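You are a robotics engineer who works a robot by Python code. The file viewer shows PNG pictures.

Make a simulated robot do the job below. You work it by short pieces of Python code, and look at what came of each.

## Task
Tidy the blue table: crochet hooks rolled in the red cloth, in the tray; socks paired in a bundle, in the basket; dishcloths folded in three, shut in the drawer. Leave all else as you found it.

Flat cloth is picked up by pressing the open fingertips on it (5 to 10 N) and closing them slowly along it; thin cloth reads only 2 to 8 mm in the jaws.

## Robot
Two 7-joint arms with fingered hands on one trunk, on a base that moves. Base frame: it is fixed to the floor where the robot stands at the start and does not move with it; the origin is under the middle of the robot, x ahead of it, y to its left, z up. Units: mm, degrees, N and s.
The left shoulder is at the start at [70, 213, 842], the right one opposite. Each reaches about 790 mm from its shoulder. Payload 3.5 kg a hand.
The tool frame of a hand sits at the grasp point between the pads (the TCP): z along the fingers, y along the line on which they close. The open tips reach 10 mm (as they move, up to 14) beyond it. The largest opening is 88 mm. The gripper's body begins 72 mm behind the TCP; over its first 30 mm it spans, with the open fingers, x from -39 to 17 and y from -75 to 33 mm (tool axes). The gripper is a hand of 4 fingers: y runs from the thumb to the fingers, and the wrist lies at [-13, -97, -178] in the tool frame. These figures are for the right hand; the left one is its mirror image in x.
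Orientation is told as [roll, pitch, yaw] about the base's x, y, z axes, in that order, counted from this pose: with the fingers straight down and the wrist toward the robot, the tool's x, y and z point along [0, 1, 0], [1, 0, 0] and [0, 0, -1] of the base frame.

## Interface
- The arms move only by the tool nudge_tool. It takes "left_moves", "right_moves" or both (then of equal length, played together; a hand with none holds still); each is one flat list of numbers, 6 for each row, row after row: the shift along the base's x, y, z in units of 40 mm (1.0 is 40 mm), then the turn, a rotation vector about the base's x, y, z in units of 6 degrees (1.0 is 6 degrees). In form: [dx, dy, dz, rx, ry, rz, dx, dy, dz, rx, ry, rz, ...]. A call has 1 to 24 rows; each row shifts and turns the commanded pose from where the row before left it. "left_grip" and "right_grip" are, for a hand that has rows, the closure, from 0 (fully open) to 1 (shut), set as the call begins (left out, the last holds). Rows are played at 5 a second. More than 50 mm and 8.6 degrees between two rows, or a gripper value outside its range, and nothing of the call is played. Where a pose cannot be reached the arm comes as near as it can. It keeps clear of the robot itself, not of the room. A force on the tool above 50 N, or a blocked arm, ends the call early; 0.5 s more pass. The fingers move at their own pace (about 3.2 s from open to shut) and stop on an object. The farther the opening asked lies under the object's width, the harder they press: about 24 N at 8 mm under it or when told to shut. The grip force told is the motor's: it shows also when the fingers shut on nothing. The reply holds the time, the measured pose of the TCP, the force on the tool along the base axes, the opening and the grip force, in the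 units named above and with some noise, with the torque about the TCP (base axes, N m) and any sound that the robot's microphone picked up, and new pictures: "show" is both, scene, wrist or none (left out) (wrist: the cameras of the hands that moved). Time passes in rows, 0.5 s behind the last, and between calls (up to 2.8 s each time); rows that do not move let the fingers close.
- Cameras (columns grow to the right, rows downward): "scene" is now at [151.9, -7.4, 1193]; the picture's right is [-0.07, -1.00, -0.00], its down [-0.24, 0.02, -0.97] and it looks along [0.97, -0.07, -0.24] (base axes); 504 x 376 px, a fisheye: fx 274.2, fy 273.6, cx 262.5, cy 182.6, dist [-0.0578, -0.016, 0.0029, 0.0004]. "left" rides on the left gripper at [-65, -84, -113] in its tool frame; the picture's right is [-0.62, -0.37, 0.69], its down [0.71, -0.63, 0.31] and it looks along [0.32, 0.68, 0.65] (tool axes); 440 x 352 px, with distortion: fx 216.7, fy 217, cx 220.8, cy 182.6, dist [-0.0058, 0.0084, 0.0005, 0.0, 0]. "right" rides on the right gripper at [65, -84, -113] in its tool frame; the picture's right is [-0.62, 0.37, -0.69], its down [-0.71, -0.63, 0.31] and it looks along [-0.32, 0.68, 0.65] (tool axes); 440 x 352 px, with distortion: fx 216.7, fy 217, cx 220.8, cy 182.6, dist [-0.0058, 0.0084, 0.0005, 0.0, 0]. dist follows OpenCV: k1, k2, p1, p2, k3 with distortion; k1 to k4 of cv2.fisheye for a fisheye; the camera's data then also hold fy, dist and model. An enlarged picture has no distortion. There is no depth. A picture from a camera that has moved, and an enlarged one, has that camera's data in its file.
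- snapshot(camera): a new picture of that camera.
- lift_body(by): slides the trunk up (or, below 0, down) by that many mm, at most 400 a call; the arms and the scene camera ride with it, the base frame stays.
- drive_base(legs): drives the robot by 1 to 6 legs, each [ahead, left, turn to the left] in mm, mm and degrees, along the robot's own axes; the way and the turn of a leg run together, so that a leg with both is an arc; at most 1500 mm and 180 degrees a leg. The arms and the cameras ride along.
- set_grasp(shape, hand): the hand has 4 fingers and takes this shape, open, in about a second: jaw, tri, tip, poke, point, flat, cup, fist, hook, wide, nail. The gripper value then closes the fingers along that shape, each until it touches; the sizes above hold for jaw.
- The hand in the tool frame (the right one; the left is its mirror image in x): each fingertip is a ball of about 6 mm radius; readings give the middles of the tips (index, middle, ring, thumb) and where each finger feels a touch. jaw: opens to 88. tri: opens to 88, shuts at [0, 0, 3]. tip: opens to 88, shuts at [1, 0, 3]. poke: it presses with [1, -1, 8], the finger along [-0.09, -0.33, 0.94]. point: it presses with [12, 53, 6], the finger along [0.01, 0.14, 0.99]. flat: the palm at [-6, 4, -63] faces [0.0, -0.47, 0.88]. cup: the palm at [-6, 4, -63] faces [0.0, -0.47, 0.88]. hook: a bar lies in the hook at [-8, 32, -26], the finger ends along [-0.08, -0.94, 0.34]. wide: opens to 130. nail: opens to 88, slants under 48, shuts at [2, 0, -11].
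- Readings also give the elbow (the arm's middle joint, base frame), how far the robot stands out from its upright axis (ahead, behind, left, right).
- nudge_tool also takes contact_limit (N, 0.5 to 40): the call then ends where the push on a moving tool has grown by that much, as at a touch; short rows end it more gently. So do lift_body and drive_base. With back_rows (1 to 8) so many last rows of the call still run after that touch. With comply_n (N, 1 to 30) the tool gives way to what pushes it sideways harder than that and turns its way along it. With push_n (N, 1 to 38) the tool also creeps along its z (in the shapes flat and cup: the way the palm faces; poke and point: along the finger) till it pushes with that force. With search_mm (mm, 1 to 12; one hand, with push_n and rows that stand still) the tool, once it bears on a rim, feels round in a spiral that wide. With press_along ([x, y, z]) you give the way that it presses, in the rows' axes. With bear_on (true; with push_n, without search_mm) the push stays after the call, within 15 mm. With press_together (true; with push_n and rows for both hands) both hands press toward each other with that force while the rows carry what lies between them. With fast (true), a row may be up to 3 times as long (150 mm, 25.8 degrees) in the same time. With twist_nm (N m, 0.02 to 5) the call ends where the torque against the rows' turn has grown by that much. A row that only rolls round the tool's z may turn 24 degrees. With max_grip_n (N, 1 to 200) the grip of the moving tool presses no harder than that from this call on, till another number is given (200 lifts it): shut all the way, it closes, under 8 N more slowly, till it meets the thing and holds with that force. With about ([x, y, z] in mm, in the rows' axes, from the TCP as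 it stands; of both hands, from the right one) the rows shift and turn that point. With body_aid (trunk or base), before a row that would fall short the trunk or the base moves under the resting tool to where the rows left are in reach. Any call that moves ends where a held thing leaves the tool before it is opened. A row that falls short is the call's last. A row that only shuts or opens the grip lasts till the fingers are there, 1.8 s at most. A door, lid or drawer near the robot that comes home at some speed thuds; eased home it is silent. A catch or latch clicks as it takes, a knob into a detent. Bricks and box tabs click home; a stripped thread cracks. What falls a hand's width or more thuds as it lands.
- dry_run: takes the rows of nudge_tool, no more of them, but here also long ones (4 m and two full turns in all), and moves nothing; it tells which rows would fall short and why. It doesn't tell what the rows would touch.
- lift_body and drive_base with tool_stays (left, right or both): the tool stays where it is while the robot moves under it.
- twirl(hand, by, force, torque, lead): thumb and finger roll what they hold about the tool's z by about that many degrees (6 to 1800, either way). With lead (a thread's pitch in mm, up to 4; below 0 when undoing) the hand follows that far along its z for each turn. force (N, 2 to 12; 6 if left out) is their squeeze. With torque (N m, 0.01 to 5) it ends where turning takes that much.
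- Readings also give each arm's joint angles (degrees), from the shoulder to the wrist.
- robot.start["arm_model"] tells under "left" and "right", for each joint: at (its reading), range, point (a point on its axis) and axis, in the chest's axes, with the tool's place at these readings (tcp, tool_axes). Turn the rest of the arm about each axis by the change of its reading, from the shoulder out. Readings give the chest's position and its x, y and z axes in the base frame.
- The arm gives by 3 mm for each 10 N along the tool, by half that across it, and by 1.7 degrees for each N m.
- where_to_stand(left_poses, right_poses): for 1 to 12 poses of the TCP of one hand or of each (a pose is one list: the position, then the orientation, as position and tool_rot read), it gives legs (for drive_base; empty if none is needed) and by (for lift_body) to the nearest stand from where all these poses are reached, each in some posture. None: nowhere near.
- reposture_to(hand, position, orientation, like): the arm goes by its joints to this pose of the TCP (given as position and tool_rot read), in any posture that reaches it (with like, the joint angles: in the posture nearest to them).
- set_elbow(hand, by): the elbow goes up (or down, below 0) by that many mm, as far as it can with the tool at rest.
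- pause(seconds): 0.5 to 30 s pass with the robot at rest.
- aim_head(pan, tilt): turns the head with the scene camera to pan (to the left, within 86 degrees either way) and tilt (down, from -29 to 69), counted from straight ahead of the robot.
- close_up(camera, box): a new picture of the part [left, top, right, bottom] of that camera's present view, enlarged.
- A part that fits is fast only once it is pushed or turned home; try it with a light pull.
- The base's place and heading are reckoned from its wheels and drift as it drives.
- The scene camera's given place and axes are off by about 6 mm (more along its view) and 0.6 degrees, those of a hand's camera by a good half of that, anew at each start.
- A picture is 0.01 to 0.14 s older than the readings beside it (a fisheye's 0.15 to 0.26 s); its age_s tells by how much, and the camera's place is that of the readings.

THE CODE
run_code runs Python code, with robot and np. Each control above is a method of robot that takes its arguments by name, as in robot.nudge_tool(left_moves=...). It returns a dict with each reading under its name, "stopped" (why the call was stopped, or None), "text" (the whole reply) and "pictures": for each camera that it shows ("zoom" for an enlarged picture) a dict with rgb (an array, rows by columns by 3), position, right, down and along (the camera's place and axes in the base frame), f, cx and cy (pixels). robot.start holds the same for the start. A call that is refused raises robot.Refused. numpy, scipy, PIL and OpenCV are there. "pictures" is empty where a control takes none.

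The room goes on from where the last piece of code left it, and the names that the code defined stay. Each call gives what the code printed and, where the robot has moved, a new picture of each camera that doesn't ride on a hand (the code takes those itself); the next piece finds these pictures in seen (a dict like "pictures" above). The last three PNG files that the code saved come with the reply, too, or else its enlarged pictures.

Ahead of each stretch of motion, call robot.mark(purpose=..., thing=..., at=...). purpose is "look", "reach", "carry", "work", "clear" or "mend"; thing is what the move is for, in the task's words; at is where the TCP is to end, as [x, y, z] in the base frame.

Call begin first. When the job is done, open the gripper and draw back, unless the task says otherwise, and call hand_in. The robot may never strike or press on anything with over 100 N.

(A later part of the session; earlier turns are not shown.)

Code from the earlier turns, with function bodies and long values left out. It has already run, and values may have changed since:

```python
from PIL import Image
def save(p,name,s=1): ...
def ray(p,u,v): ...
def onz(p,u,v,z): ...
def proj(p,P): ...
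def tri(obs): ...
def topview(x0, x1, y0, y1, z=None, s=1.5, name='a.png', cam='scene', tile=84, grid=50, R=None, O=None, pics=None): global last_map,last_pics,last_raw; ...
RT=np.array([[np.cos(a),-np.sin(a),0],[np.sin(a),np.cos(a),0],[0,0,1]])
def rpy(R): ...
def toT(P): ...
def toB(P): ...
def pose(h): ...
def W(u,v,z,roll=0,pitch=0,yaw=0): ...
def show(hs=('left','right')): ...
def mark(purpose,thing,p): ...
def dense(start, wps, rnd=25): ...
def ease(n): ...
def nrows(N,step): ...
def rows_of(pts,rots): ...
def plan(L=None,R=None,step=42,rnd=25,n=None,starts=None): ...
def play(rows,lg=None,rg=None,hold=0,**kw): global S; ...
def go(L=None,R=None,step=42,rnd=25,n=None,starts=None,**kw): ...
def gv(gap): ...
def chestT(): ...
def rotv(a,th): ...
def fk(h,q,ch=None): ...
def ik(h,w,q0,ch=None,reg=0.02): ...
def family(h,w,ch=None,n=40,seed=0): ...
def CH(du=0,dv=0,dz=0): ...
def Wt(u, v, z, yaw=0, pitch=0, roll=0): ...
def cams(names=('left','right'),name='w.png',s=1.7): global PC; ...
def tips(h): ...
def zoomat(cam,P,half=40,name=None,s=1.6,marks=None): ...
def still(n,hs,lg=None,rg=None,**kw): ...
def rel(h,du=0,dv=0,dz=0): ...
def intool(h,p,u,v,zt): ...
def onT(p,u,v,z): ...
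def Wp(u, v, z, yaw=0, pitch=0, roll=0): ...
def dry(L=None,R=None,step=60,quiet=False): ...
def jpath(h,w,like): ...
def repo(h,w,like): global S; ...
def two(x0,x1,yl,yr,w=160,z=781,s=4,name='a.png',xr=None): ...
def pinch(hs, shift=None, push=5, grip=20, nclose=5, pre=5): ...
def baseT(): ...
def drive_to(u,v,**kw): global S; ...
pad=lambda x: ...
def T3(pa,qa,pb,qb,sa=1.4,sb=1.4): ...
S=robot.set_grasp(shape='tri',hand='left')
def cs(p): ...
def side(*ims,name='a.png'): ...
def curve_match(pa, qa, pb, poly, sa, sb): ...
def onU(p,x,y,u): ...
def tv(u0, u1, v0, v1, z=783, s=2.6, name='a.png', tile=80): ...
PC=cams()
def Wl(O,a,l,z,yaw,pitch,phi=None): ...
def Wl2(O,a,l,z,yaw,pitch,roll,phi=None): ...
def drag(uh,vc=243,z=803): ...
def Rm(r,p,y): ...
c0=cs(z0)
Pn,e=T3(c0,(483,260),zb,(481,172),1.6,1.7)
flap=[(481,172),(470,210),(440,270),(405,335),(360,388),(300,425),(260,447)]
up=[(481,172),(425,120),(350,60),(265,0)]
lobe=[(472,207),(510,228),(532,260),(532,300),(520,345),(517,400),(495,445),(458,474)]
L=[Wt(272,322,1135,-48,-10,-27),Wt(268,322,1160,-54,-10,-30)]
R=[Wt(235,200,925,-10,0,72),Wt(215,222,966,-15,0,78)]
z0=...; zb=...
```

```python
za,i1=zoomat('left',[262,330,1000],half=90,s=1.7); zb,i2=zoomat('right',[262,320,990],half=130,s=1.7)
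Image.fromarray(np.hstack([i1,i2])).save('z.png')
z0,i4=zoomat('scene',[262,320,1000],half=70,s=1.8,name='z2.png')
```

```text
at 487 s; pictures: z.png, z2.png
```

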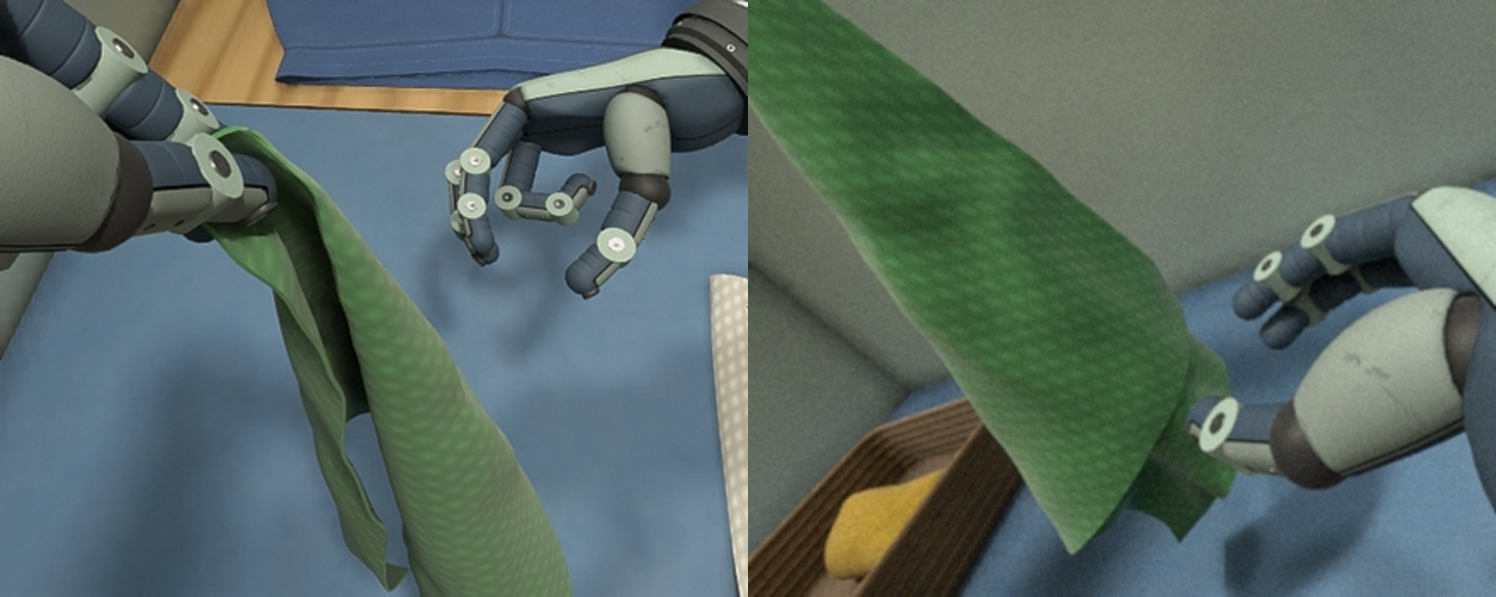

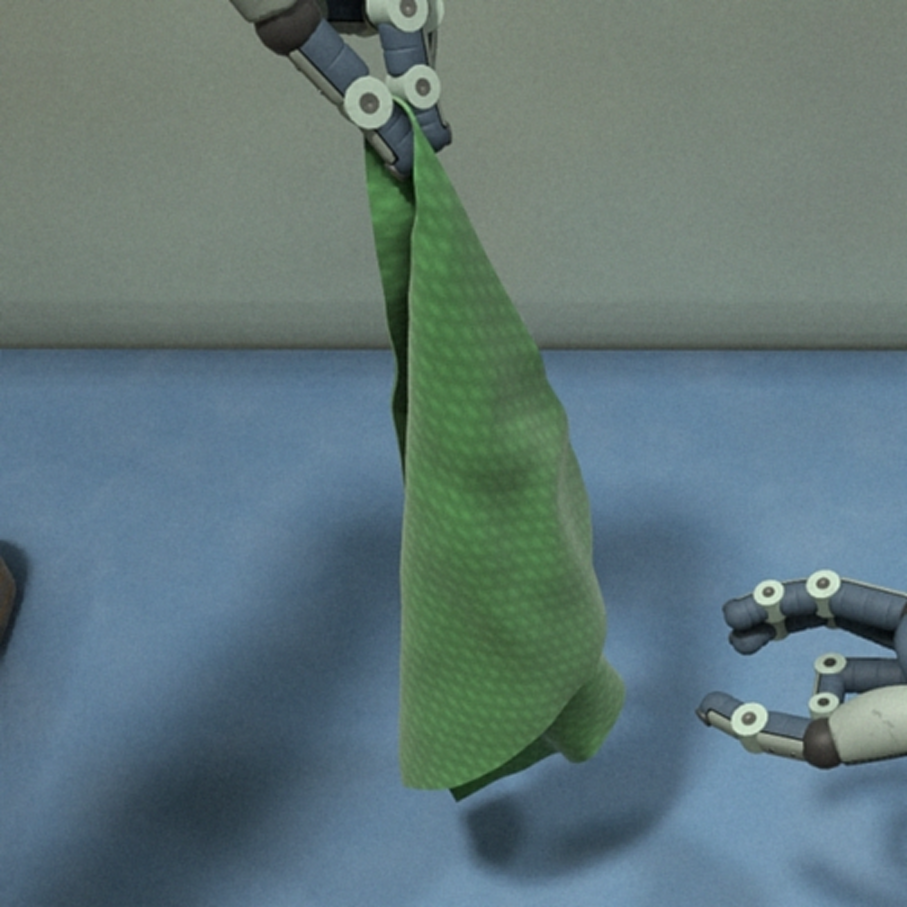

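```python
L=[Wt(255,322,1160,-85,-10,-10),Wt(245,322,1160,-112,-12,6)]
if dry(L,step=45):
    mark('mend','green dishcloth',L[-1][0])
    go(L,step=30,hold=4); robot.pause(seconds=1.0)
    show(['left','right']); print(S['left_fingertips'])
    za,i1=zoomat('left',[245,310,980],half=70,s=1.7); zb,i2=zoomat('right',[245,300,970],half=100,s=1.7)
    Image.fromarray(np.hstack([i1,i2])).save('z.png')
    z0,i4=zoomat('scene',[245,310,990],half=60,s=1.8,name='z2.png')
```

```text
every row is in reach
left p [ 245.3  322.2 1160.3] rpy [   6.   -11.9 -113.4] F [-0.4 -1.1 -0.1] gap 0.0 gf 13.0 elb [  10.5  548.  1306. ] q [128.5, 23.8, 49.2, 62.5, 1.7, -83.2, -95.5]
right p [215.7 221.2 965.7] rpy [ 77.8   0.  -15.2] F [-0.2 -0.5  0.5] gap 30.0 gf 0.1 elb [  39.8 -129.8 1167. ] q [100.2, 33.9, 30.5, 121.3, -53.6, 38.7, -21.5]
t 490.4 stopped None chest [-282.9  232.8 1147.1] {}
[[-1.5, 2.4, 2.7], [8.3, -7.5, 0.0], [21.2, -3.5, -55.5], [-1.8, -5.3, 3.2]]
at 492 s; pictures: scene, z.png, z2.png
```

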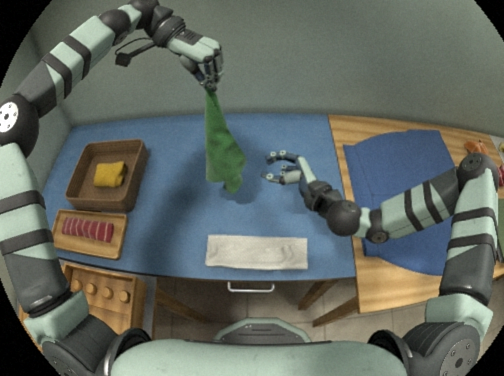

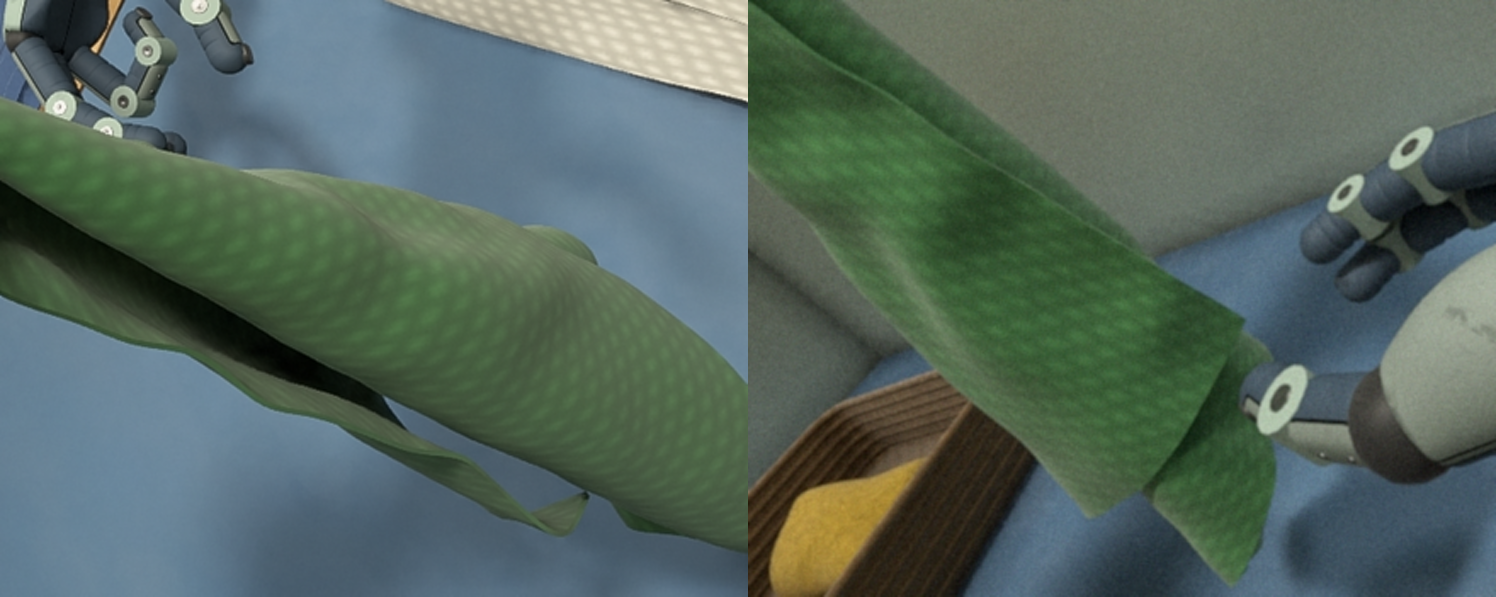

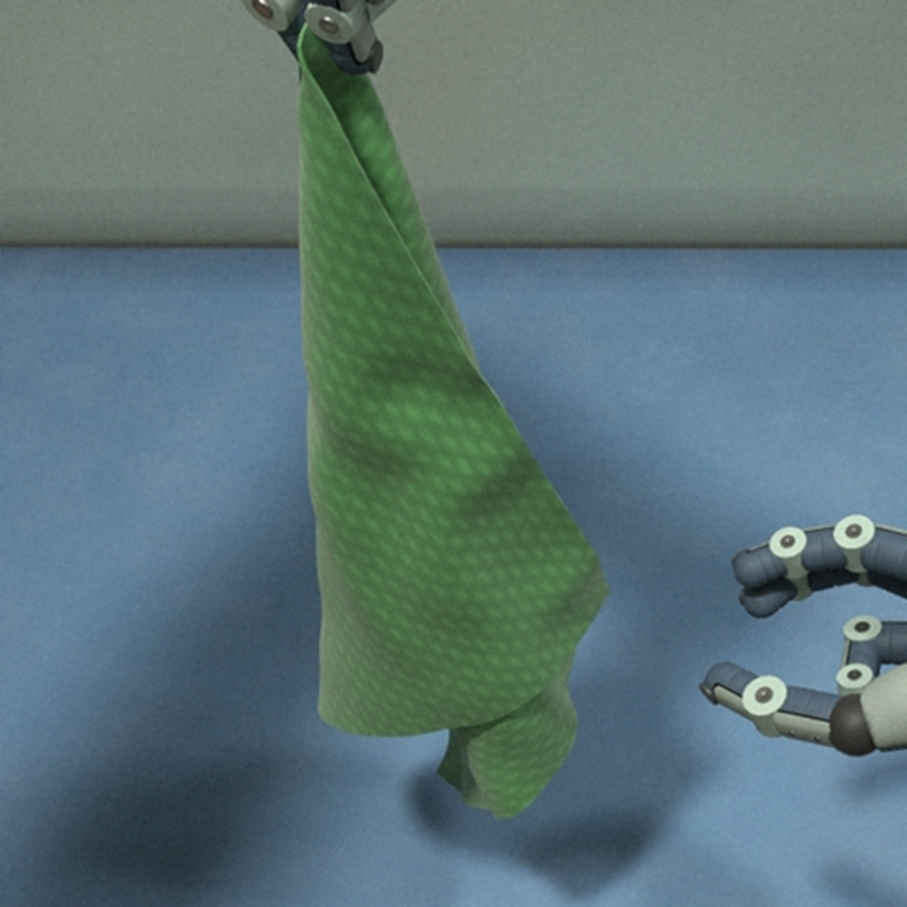

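```python
zb,i2=zoomat('right',[240,272,955],half=50,s=1.7); z0,i4=zoomat('scene',[240,275,955],half=24,s=1.19)
h=597; Image.fromarray(np.hstack([i2[:h],i4[:h]])).save('z.png')
```

```text
at 492 s; pictures: z.png
```

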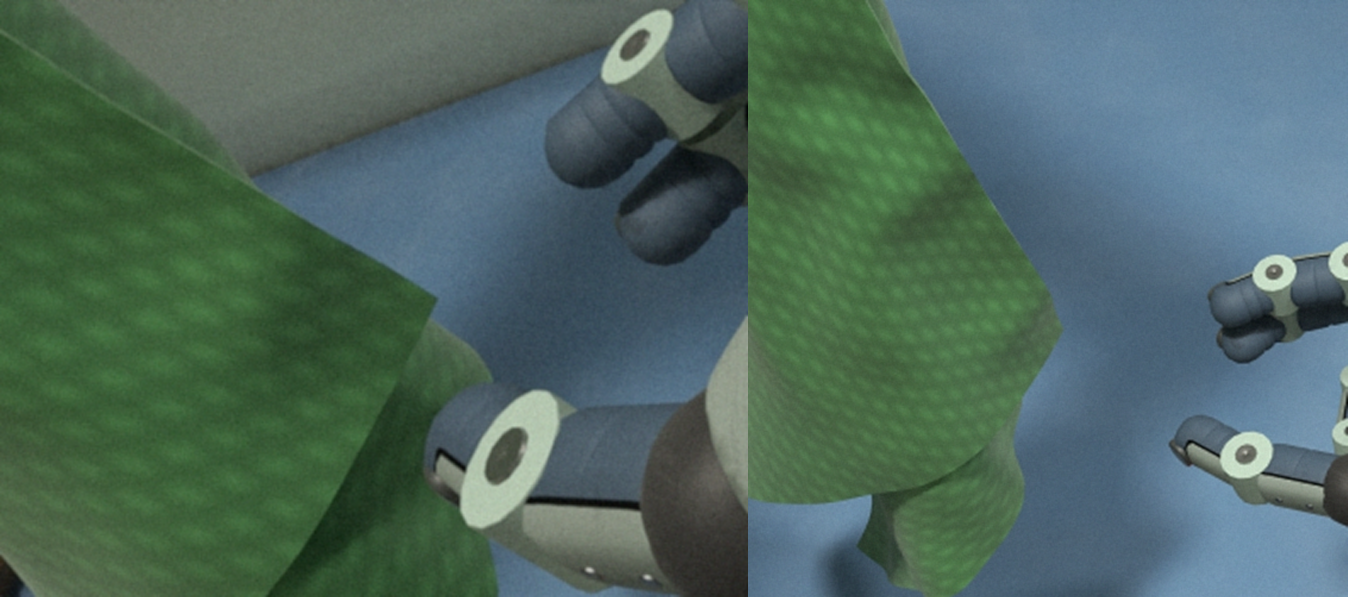

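```python
c0=cs(z0)
Pn,e=T3(c0,(1063-748,328),zb,(437,298),1.19,1.7); print(Pn,e,np.linalg.norm(Pn-pose('left')[0]))
flap=[(437,298),(410,360),(385,410),(345,470),(305,545),(268,597)]
for q in [(297,360),(275,400),(255,428),(215,462),(160,490)]: print('flap',q,curve_match(c0,q,zb,flap,1.19,1.7))
up=[(437,298),(350,250),(255,186),(130,115),(0,32)]
for q in [(298,285),(262,230),(220,165),(165,75)]: print('up',q,curve_match(c0,q,zb,up,1.19,1.7))
lobe=[(430,318),(470,345),(492,380),(495,470),(492,535),(498,597)]
for q in [(270,420),(269,450),(277,490),(260,535)]: print('lobe',q,curve_match(c0,q,zb,lobe,1.19,1.7))
t=tips('right'); print(t)
print('index seen',T3(c0,(1230-748,302),zb,(583,150),1.19,1.7))
```

```text
[247. 269. 946.] [array([ 0.8, -1.9]), array([-0.4,  2.5])] 220.80868452665766
flap (297, 360) (array([237., 274., 943.]), np.float64(0.4), array([405., 370.]))
flap (275, 400) (array([225., 279., 941.]), np.float64(0.7), array([357., 452.]))
flap (255, 428) (array([217., 285., 938.]), np.float64(0.3), array([323., 511.]))
flap (215, 462) (array([210., 296., 932.]), np.float64(0.2), array([272., 592.]))
flap (160, 490) (array([217., 312., 916.]), np.float64(32.1), array([268., 597.]))
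up (298, 285) (array([240., 272., 972.]), np.float64(0.6), array([312., 224.]))
up (262, 230) (array([235., 280., 999.]), np.float64(0.4), array([136., 119.]))
up (220, 165) (array([ 239.,  290., 1018.]), np.float64(13.7), array([ 0., 32.]))
up (165, 75) (array([ 264.,  309., 1016.]), np.float64(73.2), array([ 0., 32.]))
lobe (270, 420) (array([246., 284., 903.]), np.float64(0.7), array([494., 490.]))
lobe (269, 450) (array([238., 284., 900.]), np.float64(0.3), array([493., 544.]))
lobe (277, 490) (array([227., 281., 897.]), np.float64(10.7), array([498., 597.]))
lobe (260, 535) (array([224., 286., 889.]), np.float64(58.3), array([498., 597.]))
[[237.  220.7 973.2]
 [235.2 217.3 957.4]
 [196.4 175.  954.1]
 [196.  229.2 964.8]]
index seen (array([233., 223., 974.]), [array([-0.1,  0.4]), array([ 0.2, -0.6])])
at 492 s; pictures: none, as the robot has not moved
```

```python
R=[Wt(250,238,961,12,0,78),Wt(247,257,959,23,0,78),Wt(233,275,959,25,0,78)]
if dry(R=R,step=45):
    mark('reach','green dishcloth',R[-1][0])
    go(R=R,step=24,rnd=10,hold=2,rg=gv(25))
    zb,i2=zoomat('right',R[-1][0],half=60,s=1.7); z0,i4=zoomat('scene',R[-1][0],half=22,s=1.19)
    h=597; Image.fromarray(np.hstack([i2[:h],i4[:h]])).save('z.png'); show(['right'])
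```

```text
every row is in reach
right p [232.5 276.2 959.4] rpy [78.2 -0.2 25.1] F [-0.2 -0.5  0.7] gap 24.0 gf 0.1 elb [  65.7  -74.1 1163.1] q [98.2, 22.1, 31.4, 83.4, -48.5, -14.7, 3.7]
t 494.5 stopped None chest [-282.4  233.  1147.1] {}
at 495 s; pictures: scene, z.png
```

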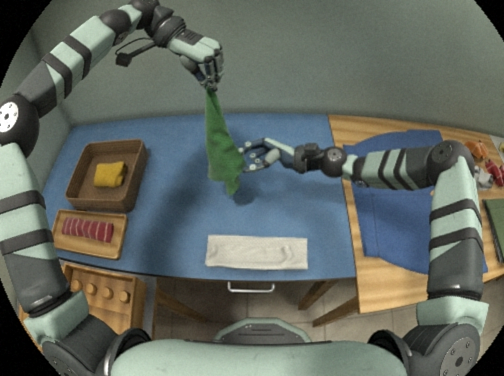

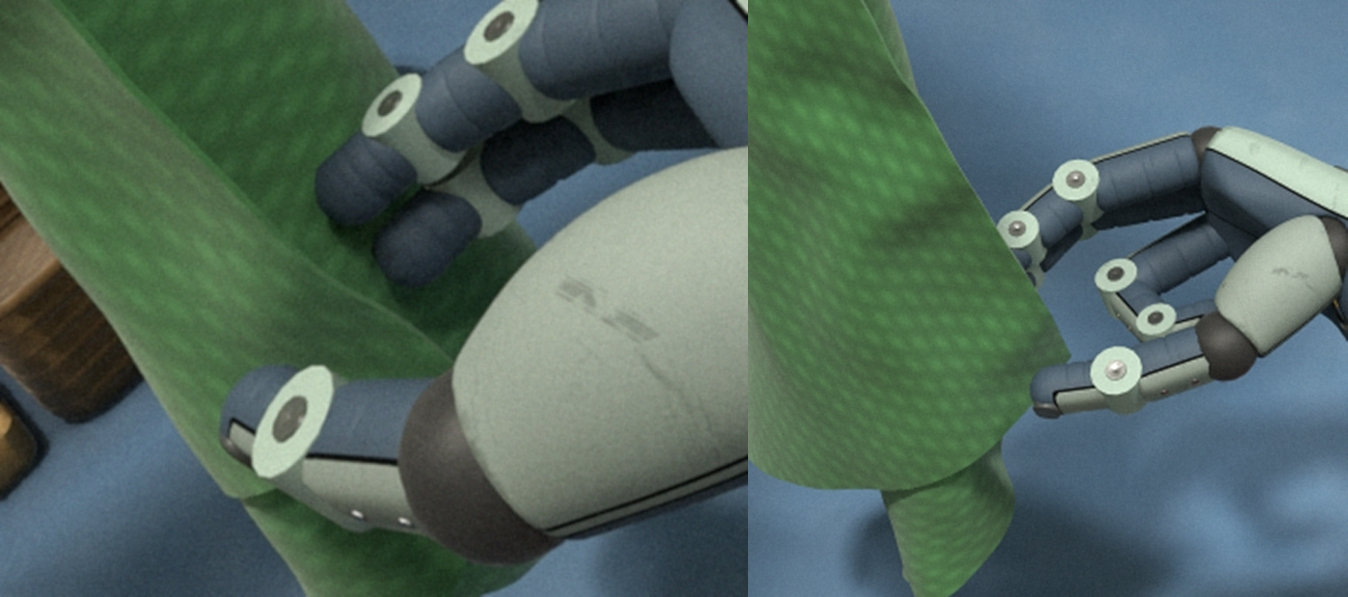

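```python
c0=cs(z0); p,Rr=pose('right')
up=[(520,410),(452,360),(400,315),(330,275),(270,225),(200,150),(130,85),(60,0)]
for q in [(322,355),(300,305),(270,255),(235,195)]:
    r=curve_match(c0,q,zb,up,1.19,1.7); print('up',r,Rr.T@(r[0]-p))
Pt,e=T3(c0,(302,388),zb,(262,405),1.19,1.7); print('thumb seen',Pt,e,Rr.T@(Pt-p), Rr.T@(tips('right')[3]-p))
za,i1=zoomat('left',p,half=30,s=1.7,name='z.png')
```

```text
up (array([237., 269., 942.]), np.float64(0.7), array([472., 375.])) [-18.8   1.   -4.7]
up (array([229., 273., 974.]), np.float64(0.4), array([303., 252.])) [14.  -4.5 -4.3]
up (array([226., 280., 997.]), np.float64(0.8), array([172., 124.])) [38.1 -4.1 -1.6]
up (array([ 227.,  287., 1017.]), np.float64(10.7), array([60.,  0.])) [58.9 -0.2  0.1]
thumb seen [212. 273. 961.] [array([-0.6, -2.2]), array([-0.2,  3.4])] [  2.8 -19.9   5.4] [ -0.1 -18.6   3.6]
at 495 s; pictures: z.png
```

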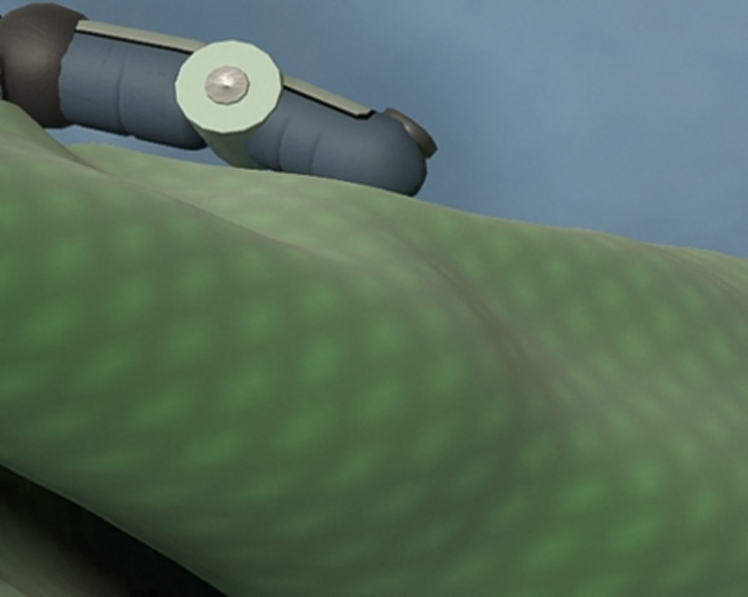

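```python
R=[Wt(229,281,956,9,0,78)]
go(R=R,n=3)
still(7,['right'],rg=1,max_grip_n=12); show(['right']); print(S['right_fingertips'])
zb,i2=zoomat('right',R[-1][0],half=50,s=1.7); z0,i4=zoomat('scene',R[-1][0],half=18,s=1.19)
h=597; Image.fromarray(np.hstack([i2[:h],i4[:h]])).save('z.png')
```

```text
right p [228.8 280.7 955.8] rpy [78.   0.1  9. ] F [ 0.3 -0.3  0.7] gap 0.0 gf 12.5 elb [  60.4  -85.7 1175.9] q [101.1, 24.3, 30.8, 99.9, -45.3, 9.6, -3.8]
t 498.9 stopped None chest [-282.6  233.1 1147.1] {}
[[7.0, 2.9, 3.7], [-10.1, -2.0, 1.9], [-20.5, -4.4, -54.5], [1.8, -2.7, 3.1]]
at 499 s; pictures: scene, z.png
```

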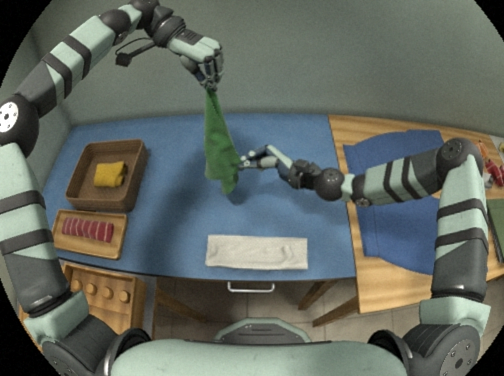

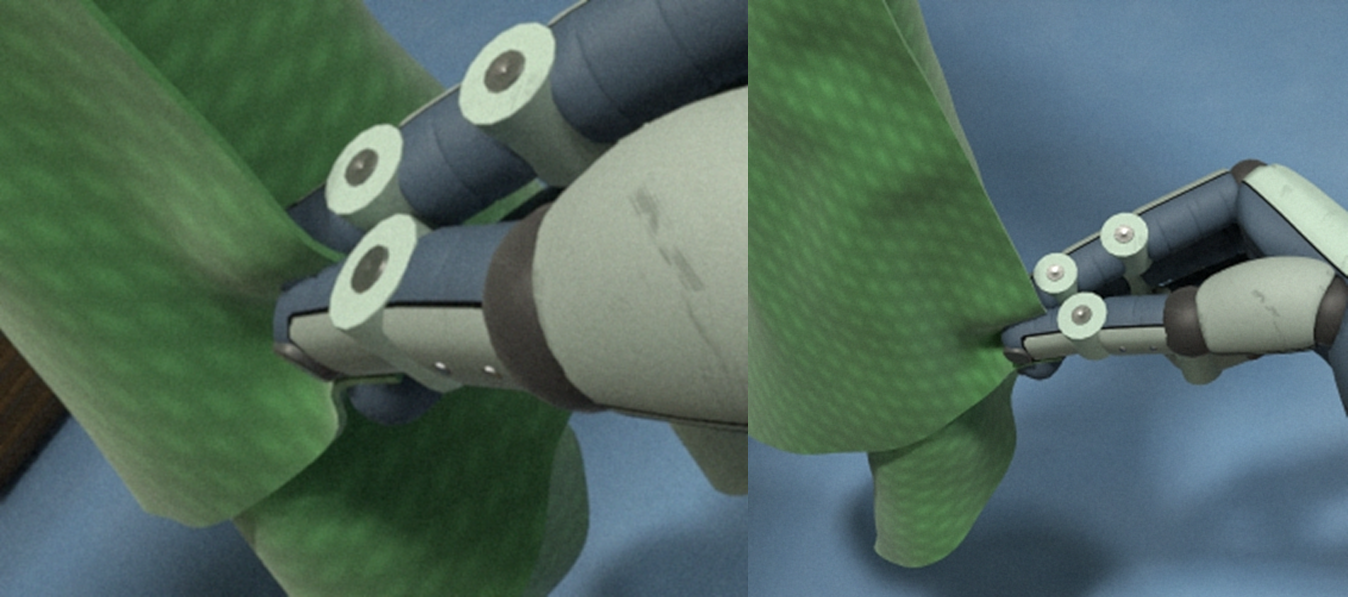

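```python
L=[Wt(258,330,1135,-85,-11,0),Wt(290,338,1095,-38,-9,-8),Wt(318,340,1065,0,-8,-12)]
R=[Wt(245,250,985,6,-2,64),Wt(287,180,1035,3,-6,34),Wt(318,146,1065,0,-8,12)]
rows=plan(L,R,38)
def dists(rows):
    pL=pose('left')[0].copy(); pR=pose('right')[0].copy(); ds=[]
    for a,b in zip(rows['left'],rows['right']):
        pL+=RT.T@np.array(a[:3])*40; pR+=RT.T@np.array(b[:3])*40; ds.append(round(np.linalg.norm(pL-pR)))
    return ds
ds=dists(rows); print(ds)
if max(ds)<210 and dry(L,R,step=38):
    mark('work','green dishcloth',L[-1][0])
    play(rows,hold=3); show(['left','right']); print(S['left_fingertips'],S['right_fingertips'])
    cams()
    z0,i4=zoomat('scene',[318,243,950],half=75,s=1.6,name='z2.png')
```

```text
[204, 195, 184, 175, 169, 164, 161, 159, 160, 162, 165, 169, 172, 176, 181, 186, 191, 194]
every row is in reach
left p [ 318.   340.7 1065.2] rpy [-12.2  -7.7   1.7] F [-0.5 -1.1  0.2] gap 0.0 gf 12.7 elb [  -3.3  560.3 1315.9] q [131.5, 27.0, 55.2, 96.9, 45.5, 4.6, -14.1]
right p [ 318.4  146.6 1065.1] rpy [12.  -7.9 -1.5] F [-0.7  0.1  0. ] gap 0.0 gf 12.2 elb [ -36.2   10.8 1384.1] q [148.2, 4.1, 19.9, 99.8, 12.2, -3.2, 8.5]
t 503.5 stopped None chest [-283.1  233.3 1147.2] {}
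[[-1.2, 2.5, 3.5], [8.4, -8.3, -0.9], [21.2, -3.5, -55.5], [-4.4, -3.8, 4.2]] [[7.4, 4.0, 4.0], [-10.1, -2.0, 1.9], [-21.3, -2.7, -55.9], [1.1, 0.1, 3.1]]
at 504 s; pictures: scene, w.png, z2.png
```

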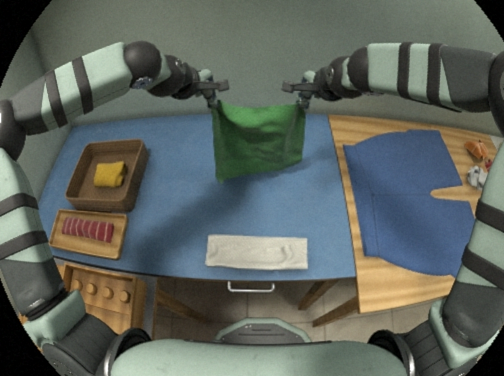

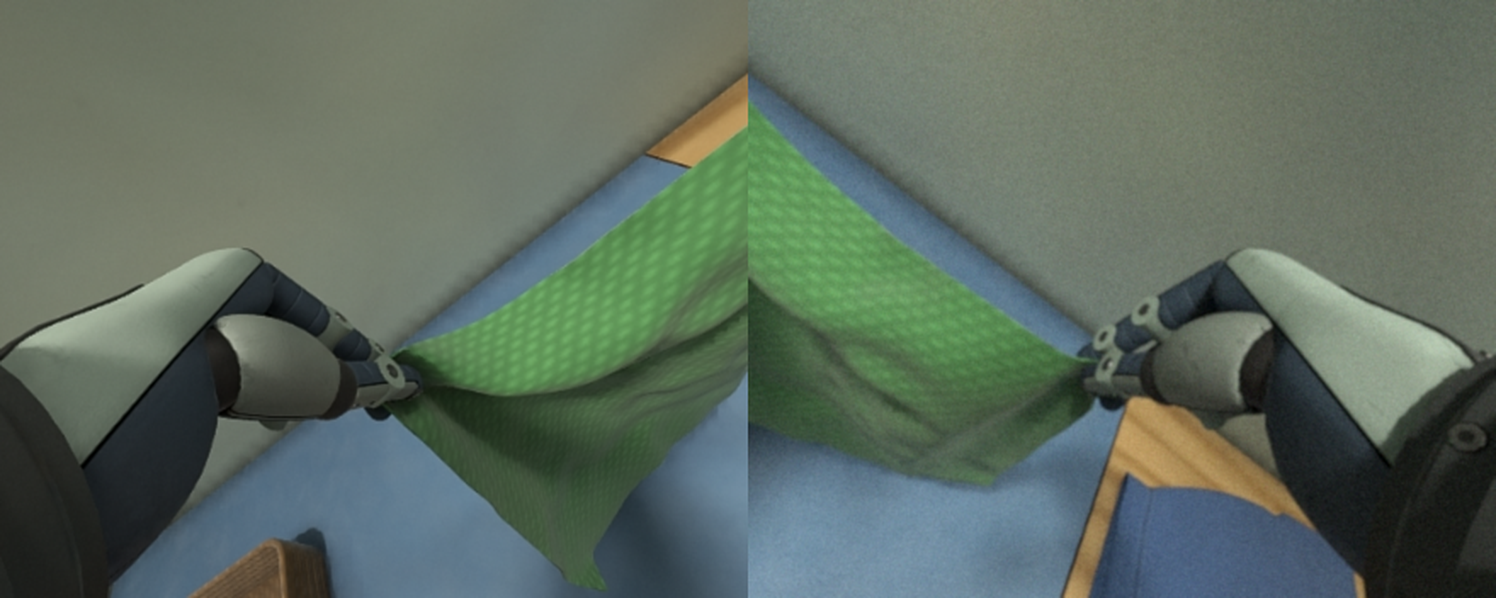

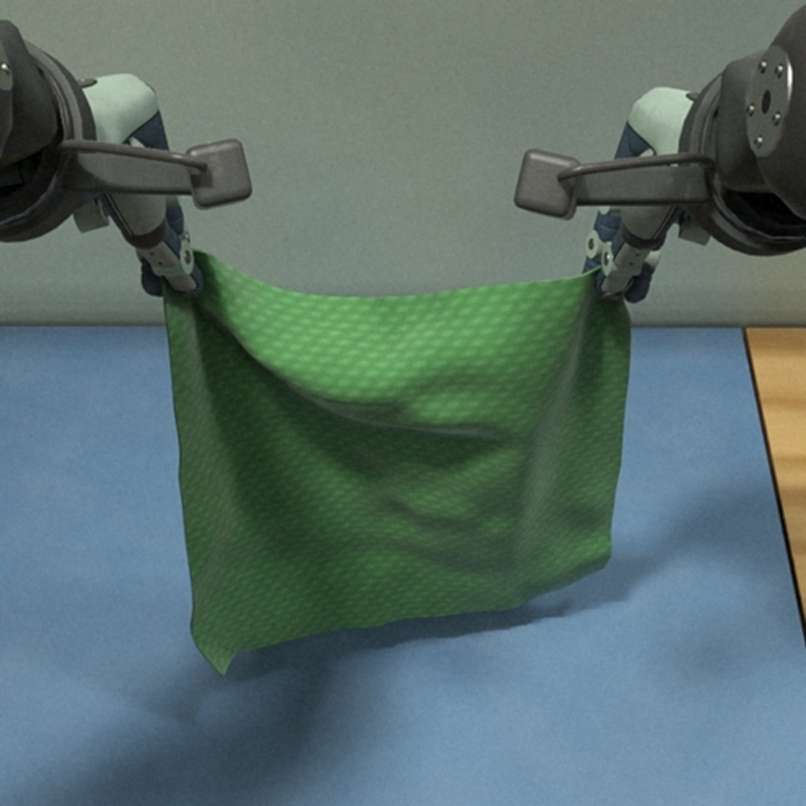

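```python
c0=cs(z0)
print(T3(c0,(222,675),PC['left'],(605,588),1.6,1.7),T3(c0,(608,568),PC['right'],(992-748,486),1.6,1.7))
path=[(334,1040,-8),(322,1015,-8),(230,928,-5),(150,856,0),(140,848,2)]
L=[Wt(u,342,z,0,p,-12) for u,z,p in path]; R=[Wt(u,143,z,0,p,12) for u,z,p in path]
back=[(165,848,14),(195,832,28),(215,816,36)]
L2=[Wt(u,342,z,0,p,-12) for u,z,p in back]; R2=[Wt(u,143,z,0,p,12) for u,z,p in back]
if dry(L+L2,R+R2,step=38):
    mark('work','green dishcloth',L[-1][0])
    go(L,R,step=24,rnd=12,max_grip_n=9); show(['left','right']); print(S['left_fingertips'],S['right_fingertips'])
    tv(20,380,40,440,782,2.2,'top.png')
    cams()
```

```text
(array([260., 345., 830.]), [array([-0.6, -0.1]), array([ 0.4, -0.3])]) (array([351., 117., 815.]), [array([ 3.5, -0.7]), array([-2. , -0.8])])
every row is in reach
left p [139.6 341.6 847.9] rpy [-12.3   1.7  -0.5] F [-0.1 -1.1  0.5] gap 0.0 gf 8.8 elb [  29.7  587.1 1227.9] q [112.2, 31.9, 45.0, 130.3, 38.7, 40.0, -3.3]
right p [139.9 142.3 848. ] rpy [12.   1.8  0.3] F [-0.3 -0.3  0.3] gap 0.0 gf 9.3 elb [  32.9   27.8 1310. ] q [128.4, 0.7, 18.3, 130.8, 11.2, 37.7, 14.4]
t 507.6 stopped None chest [-283.1  233.2 1148.3] {}
[[-9.9, 4.0, 3.4], [7.9, -7.5, -0.6], [21.2, -3.5, -55.5], [-4.3, -2.2, 2.6]] [[7.7, 6.2, 4.0], [-6.6, -1.7, 2.3], [-21.3, -2.7, -55.9], [3.7, -0.8, 2.6]]
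at 508 s; pictures: scene, top.png, w.png
```

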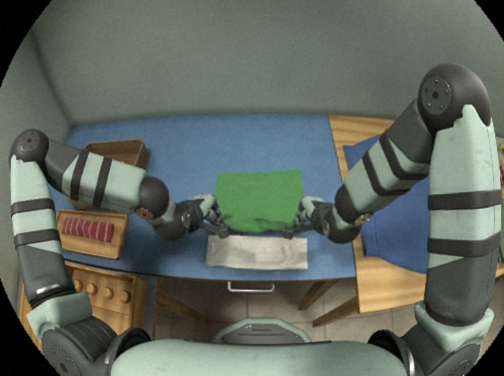

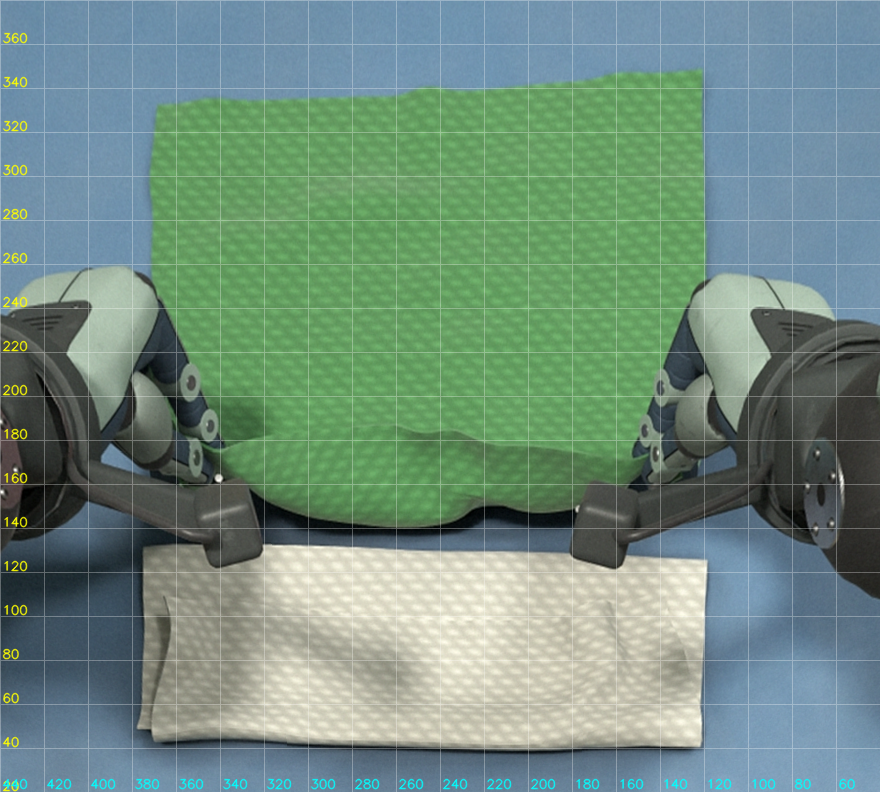

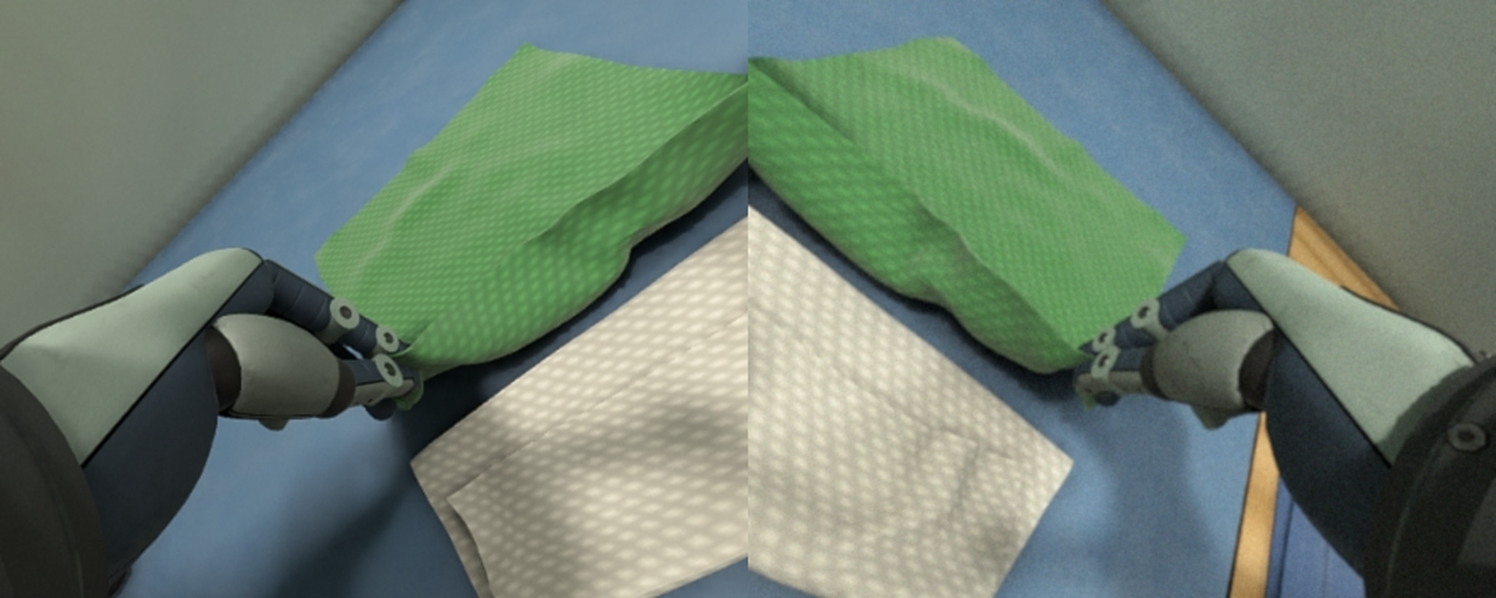

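```python
back=[(165,846,14),(195,831,28),(216,816,36)]
L=[Wt(u,345,z,0,p,-12) for u,z,p in back]; R=[Wt(u+14*(i+1)/3,144,z,0,p,12) for i,(u,z,p) in enumerate(back)]
if dry(L,R,step=38):
    mark('work','green dishcloth',L[-1][0])
    go(L,R,step=24,rnd=12); show(['left','right']); print(S['left_fingertips'],S['right_fingertips'])
    tv(100,380,60,420,782,2.5,'top.png')
    cams()
```

```text
every row is in reach
left p [215.8 345.2 816.2] rpy [-14.5  35.1  -8.5] F [ 0.2 -1.2  0.8] gap 0.0 gf 8.5 elb [  64.1  522.2 1196.1] q [103.6, 18.4, 45.8, 79.4, 40.6, -23.6, -23.5]
right p [229.7 144.1 816.1] rpy [14.6 35.   8.4] F [-0.2 -0.3  0.2] gap 0.0 gf 9.3 elb [  69.4   19.9 1233. ] q [112.0, 2.1, 15.8, 79.0, 4.2, -31.5, 2.2]
t 510.4 stopped None chest [-282.5  233.2 1148.2] {}
[[-9.9, 4.0, 3.4], [7.9, -7.5, -0.6], [21.2, -3.5, -55.5], [-4.3, -2.2, 2.6]] [[7.7, 6.2, 4.0], [-7.6, -4.5, 0.7], [-21.3, -2.7, -55.9], [3.7, -0.8, 2.6]]
at 510 s; pictures: scene, top.png, w.png
```

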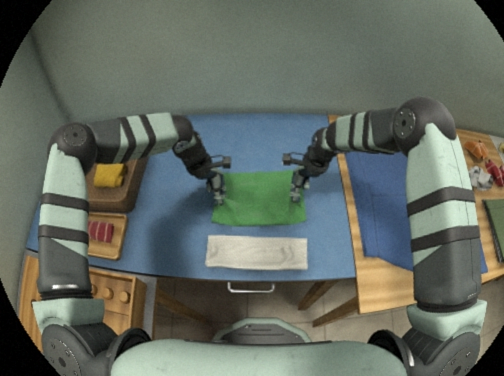

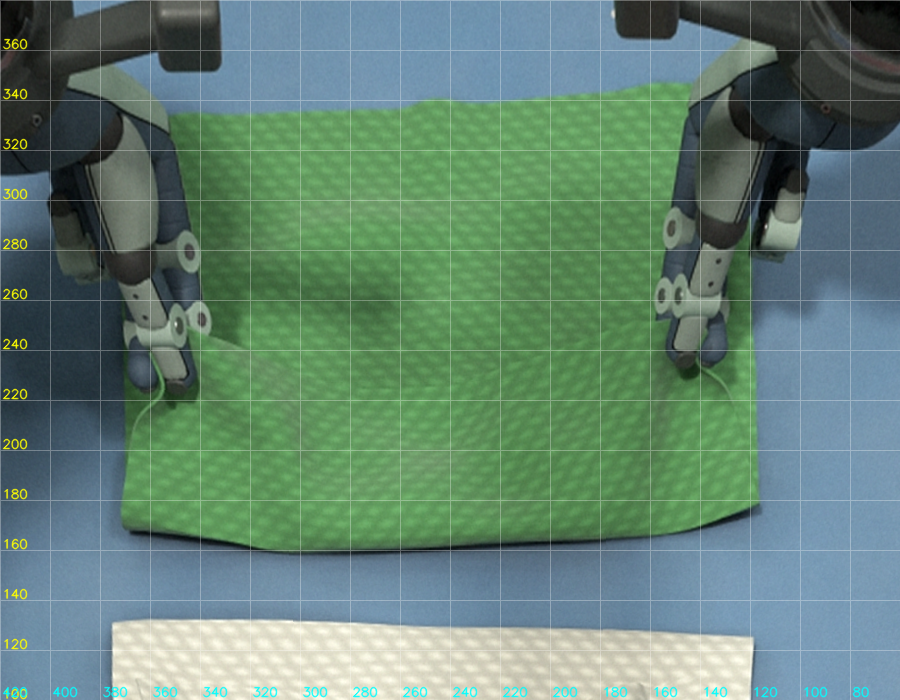

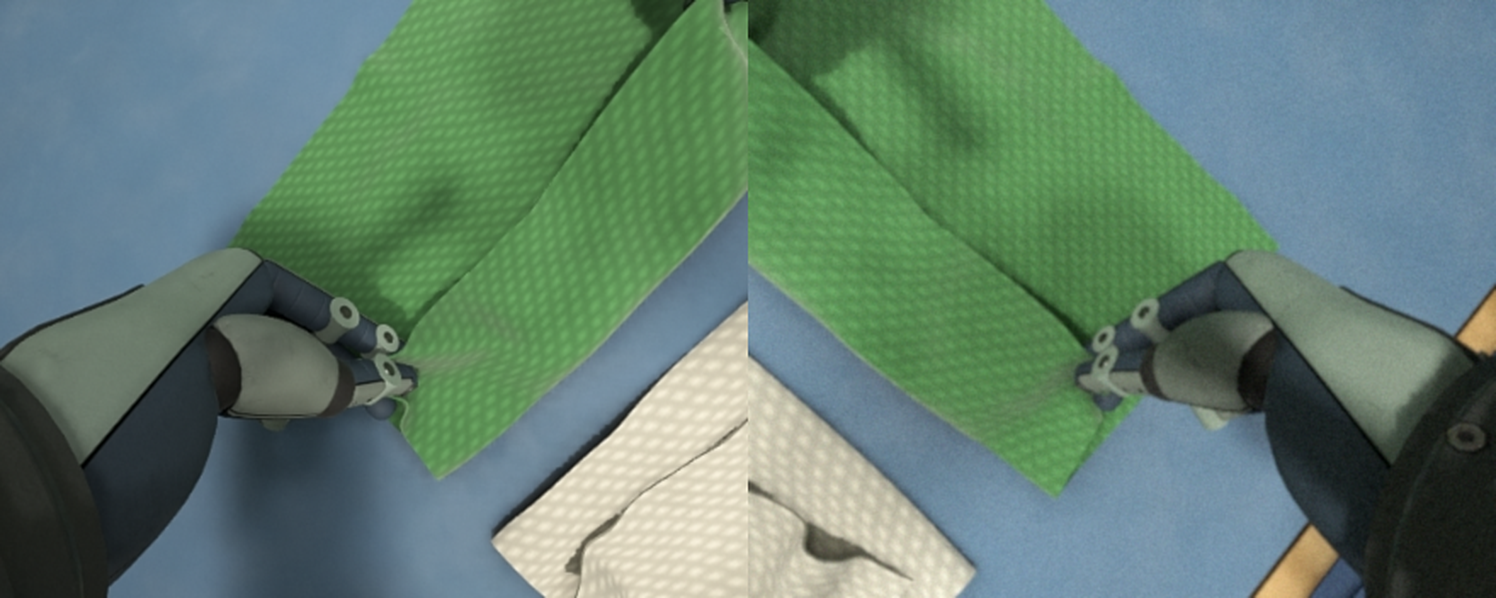

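```python
L=[Wt(238,349,811,0,36,-12)]; R=[Wt(250,140,812,0,36,12)]
if dry(L,R,step=38):
    mark('work','green dishcloth',L[-1][0])
    go(L,R,n=4); show(['left','right'])
    tv(100,380,60,420,782,2.5,'top.png')
    cams()
```

```text
every row is in reach
left p [238.7 347.9 810.4] rpy [-14.5  35.1  -8.6] F [-0.  -1.   0.8] gap 0.0 gf 9.0 elb [  69.5  507.7 1185.9] q [101.5, 15.3, 44.3, 71.1, 39.7, -28.0, -25.9]
right p [250.5 139.8 811.4] rpy [14.6 35.   8.5] F [-0.1 -0.2  0.5] gap 0.0 gf 9.3 elb [  73.5   21.6 1217.2] q [108.8, 1.7, 15.2, 71.8, 3.8, -35.5, 1.5]
t 511.5 stopped None chest [-282.1  232.9 1148.2] {}
at 512 s; pictures: scene, top.png, w.png
```

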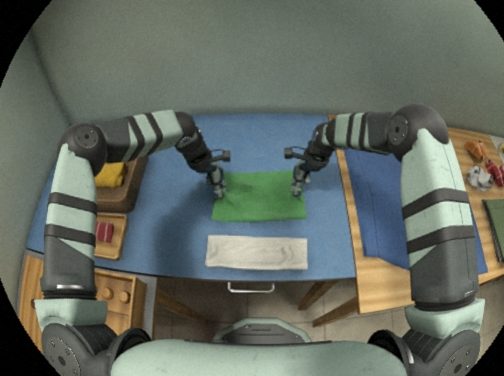

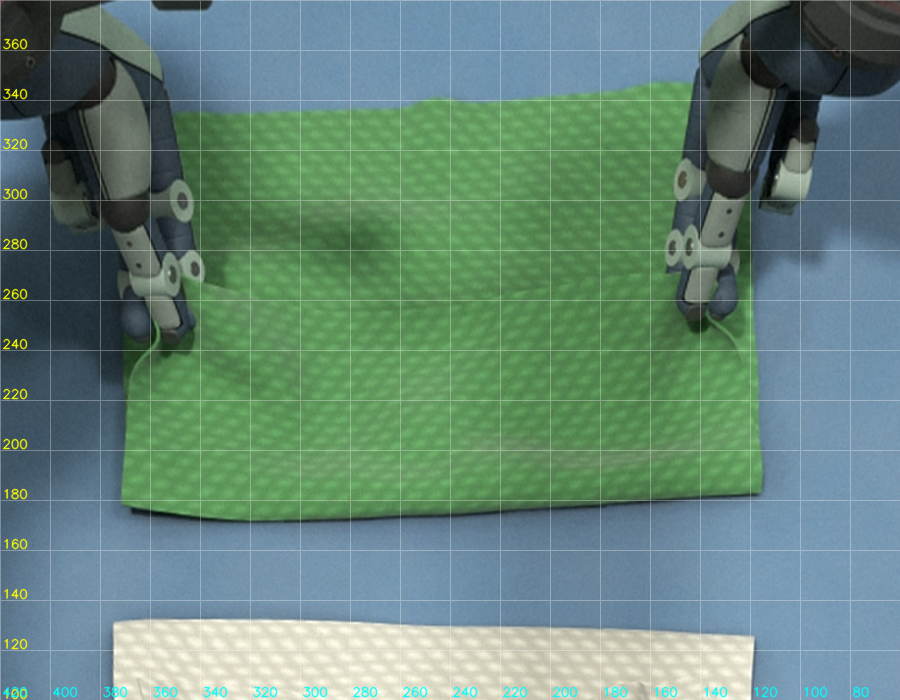

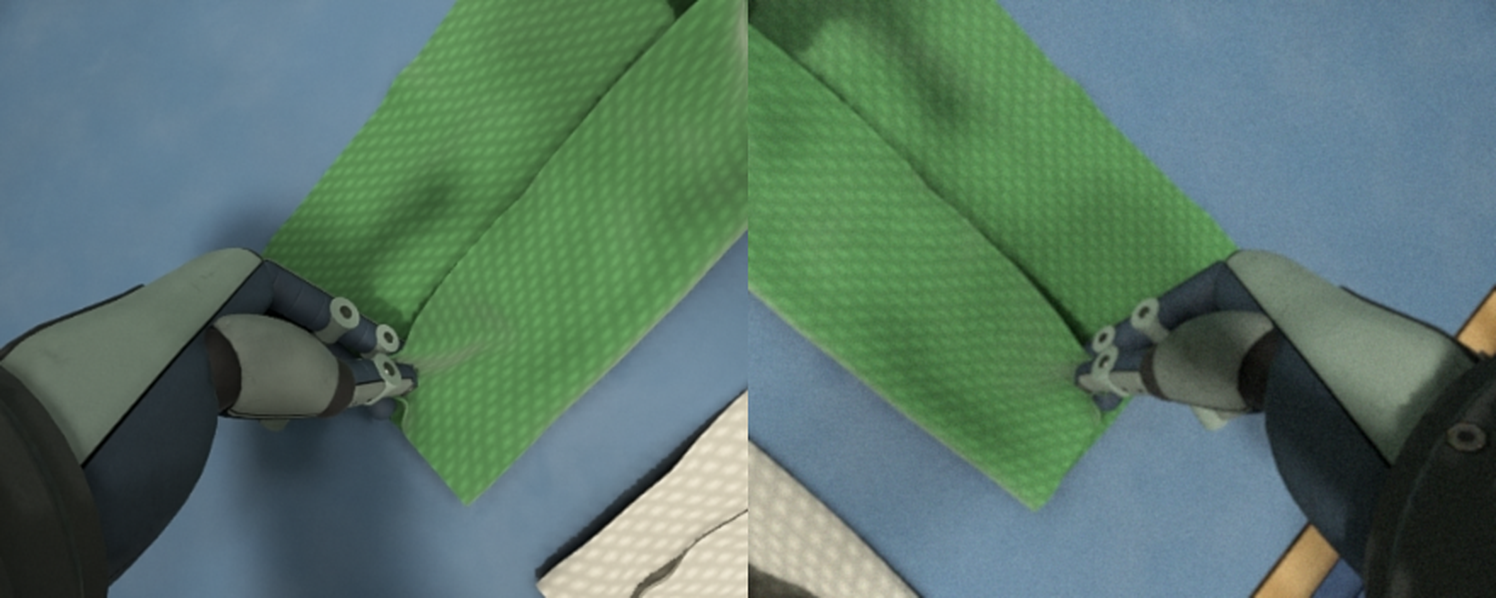

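```python
mark('clear','green dishcloth',[262,352,826])
L=[Wt(252,351,818,0,35,-12)]; R=[Wt(264,138,819,0,35,12)]
go(L,R,n=4,lg=gv(29),rg=gv(29),hold=1)
L=[Wt(272,352,838,-8,28,-10),Wt(300,346,850,-45,8,-4),Wt(318,340,826,-86,0,0)]
R=[Wt(284,138,839,8,28,10),Wt(313,144,850,48,8,4),Wt(334,150,828,93,0,0)]
if dry(L,R,step=38):
    mark('reach','green dishcloth',[319,340,790])
    go(L,R,step=38); show(['left','right'])
    tv(100,380,60,420,782,2.5,'top.png')
    cams()
```

```text
every row is in reach
left p [317.6 340.2 825.7] rpy [ -0.3  -0.1 -86.1] F [-0.  -1.1  0.2] gap 28.0 gf 0.0 elb [  71.9  502.2 1154. ] q [95.8, 13.5, 33.2, 50.5, -3.9, -50.1, -92.1]
right p [336.  149.6 826.5] rpy [-0.2 -0.3 93. ] F [-0.4 -0.4  0.4] gap 30.4 gf 0.1 elb [  73.8   12.6 1083. ] q [82.2, 4.5, 25.9, 17.9, -30.8, -66.6, -71.3]
t 516.6 stopped None chest [-281.9  232.8 1148.2] {}
at 517 s; pictures: scene, top.png, w.png
```

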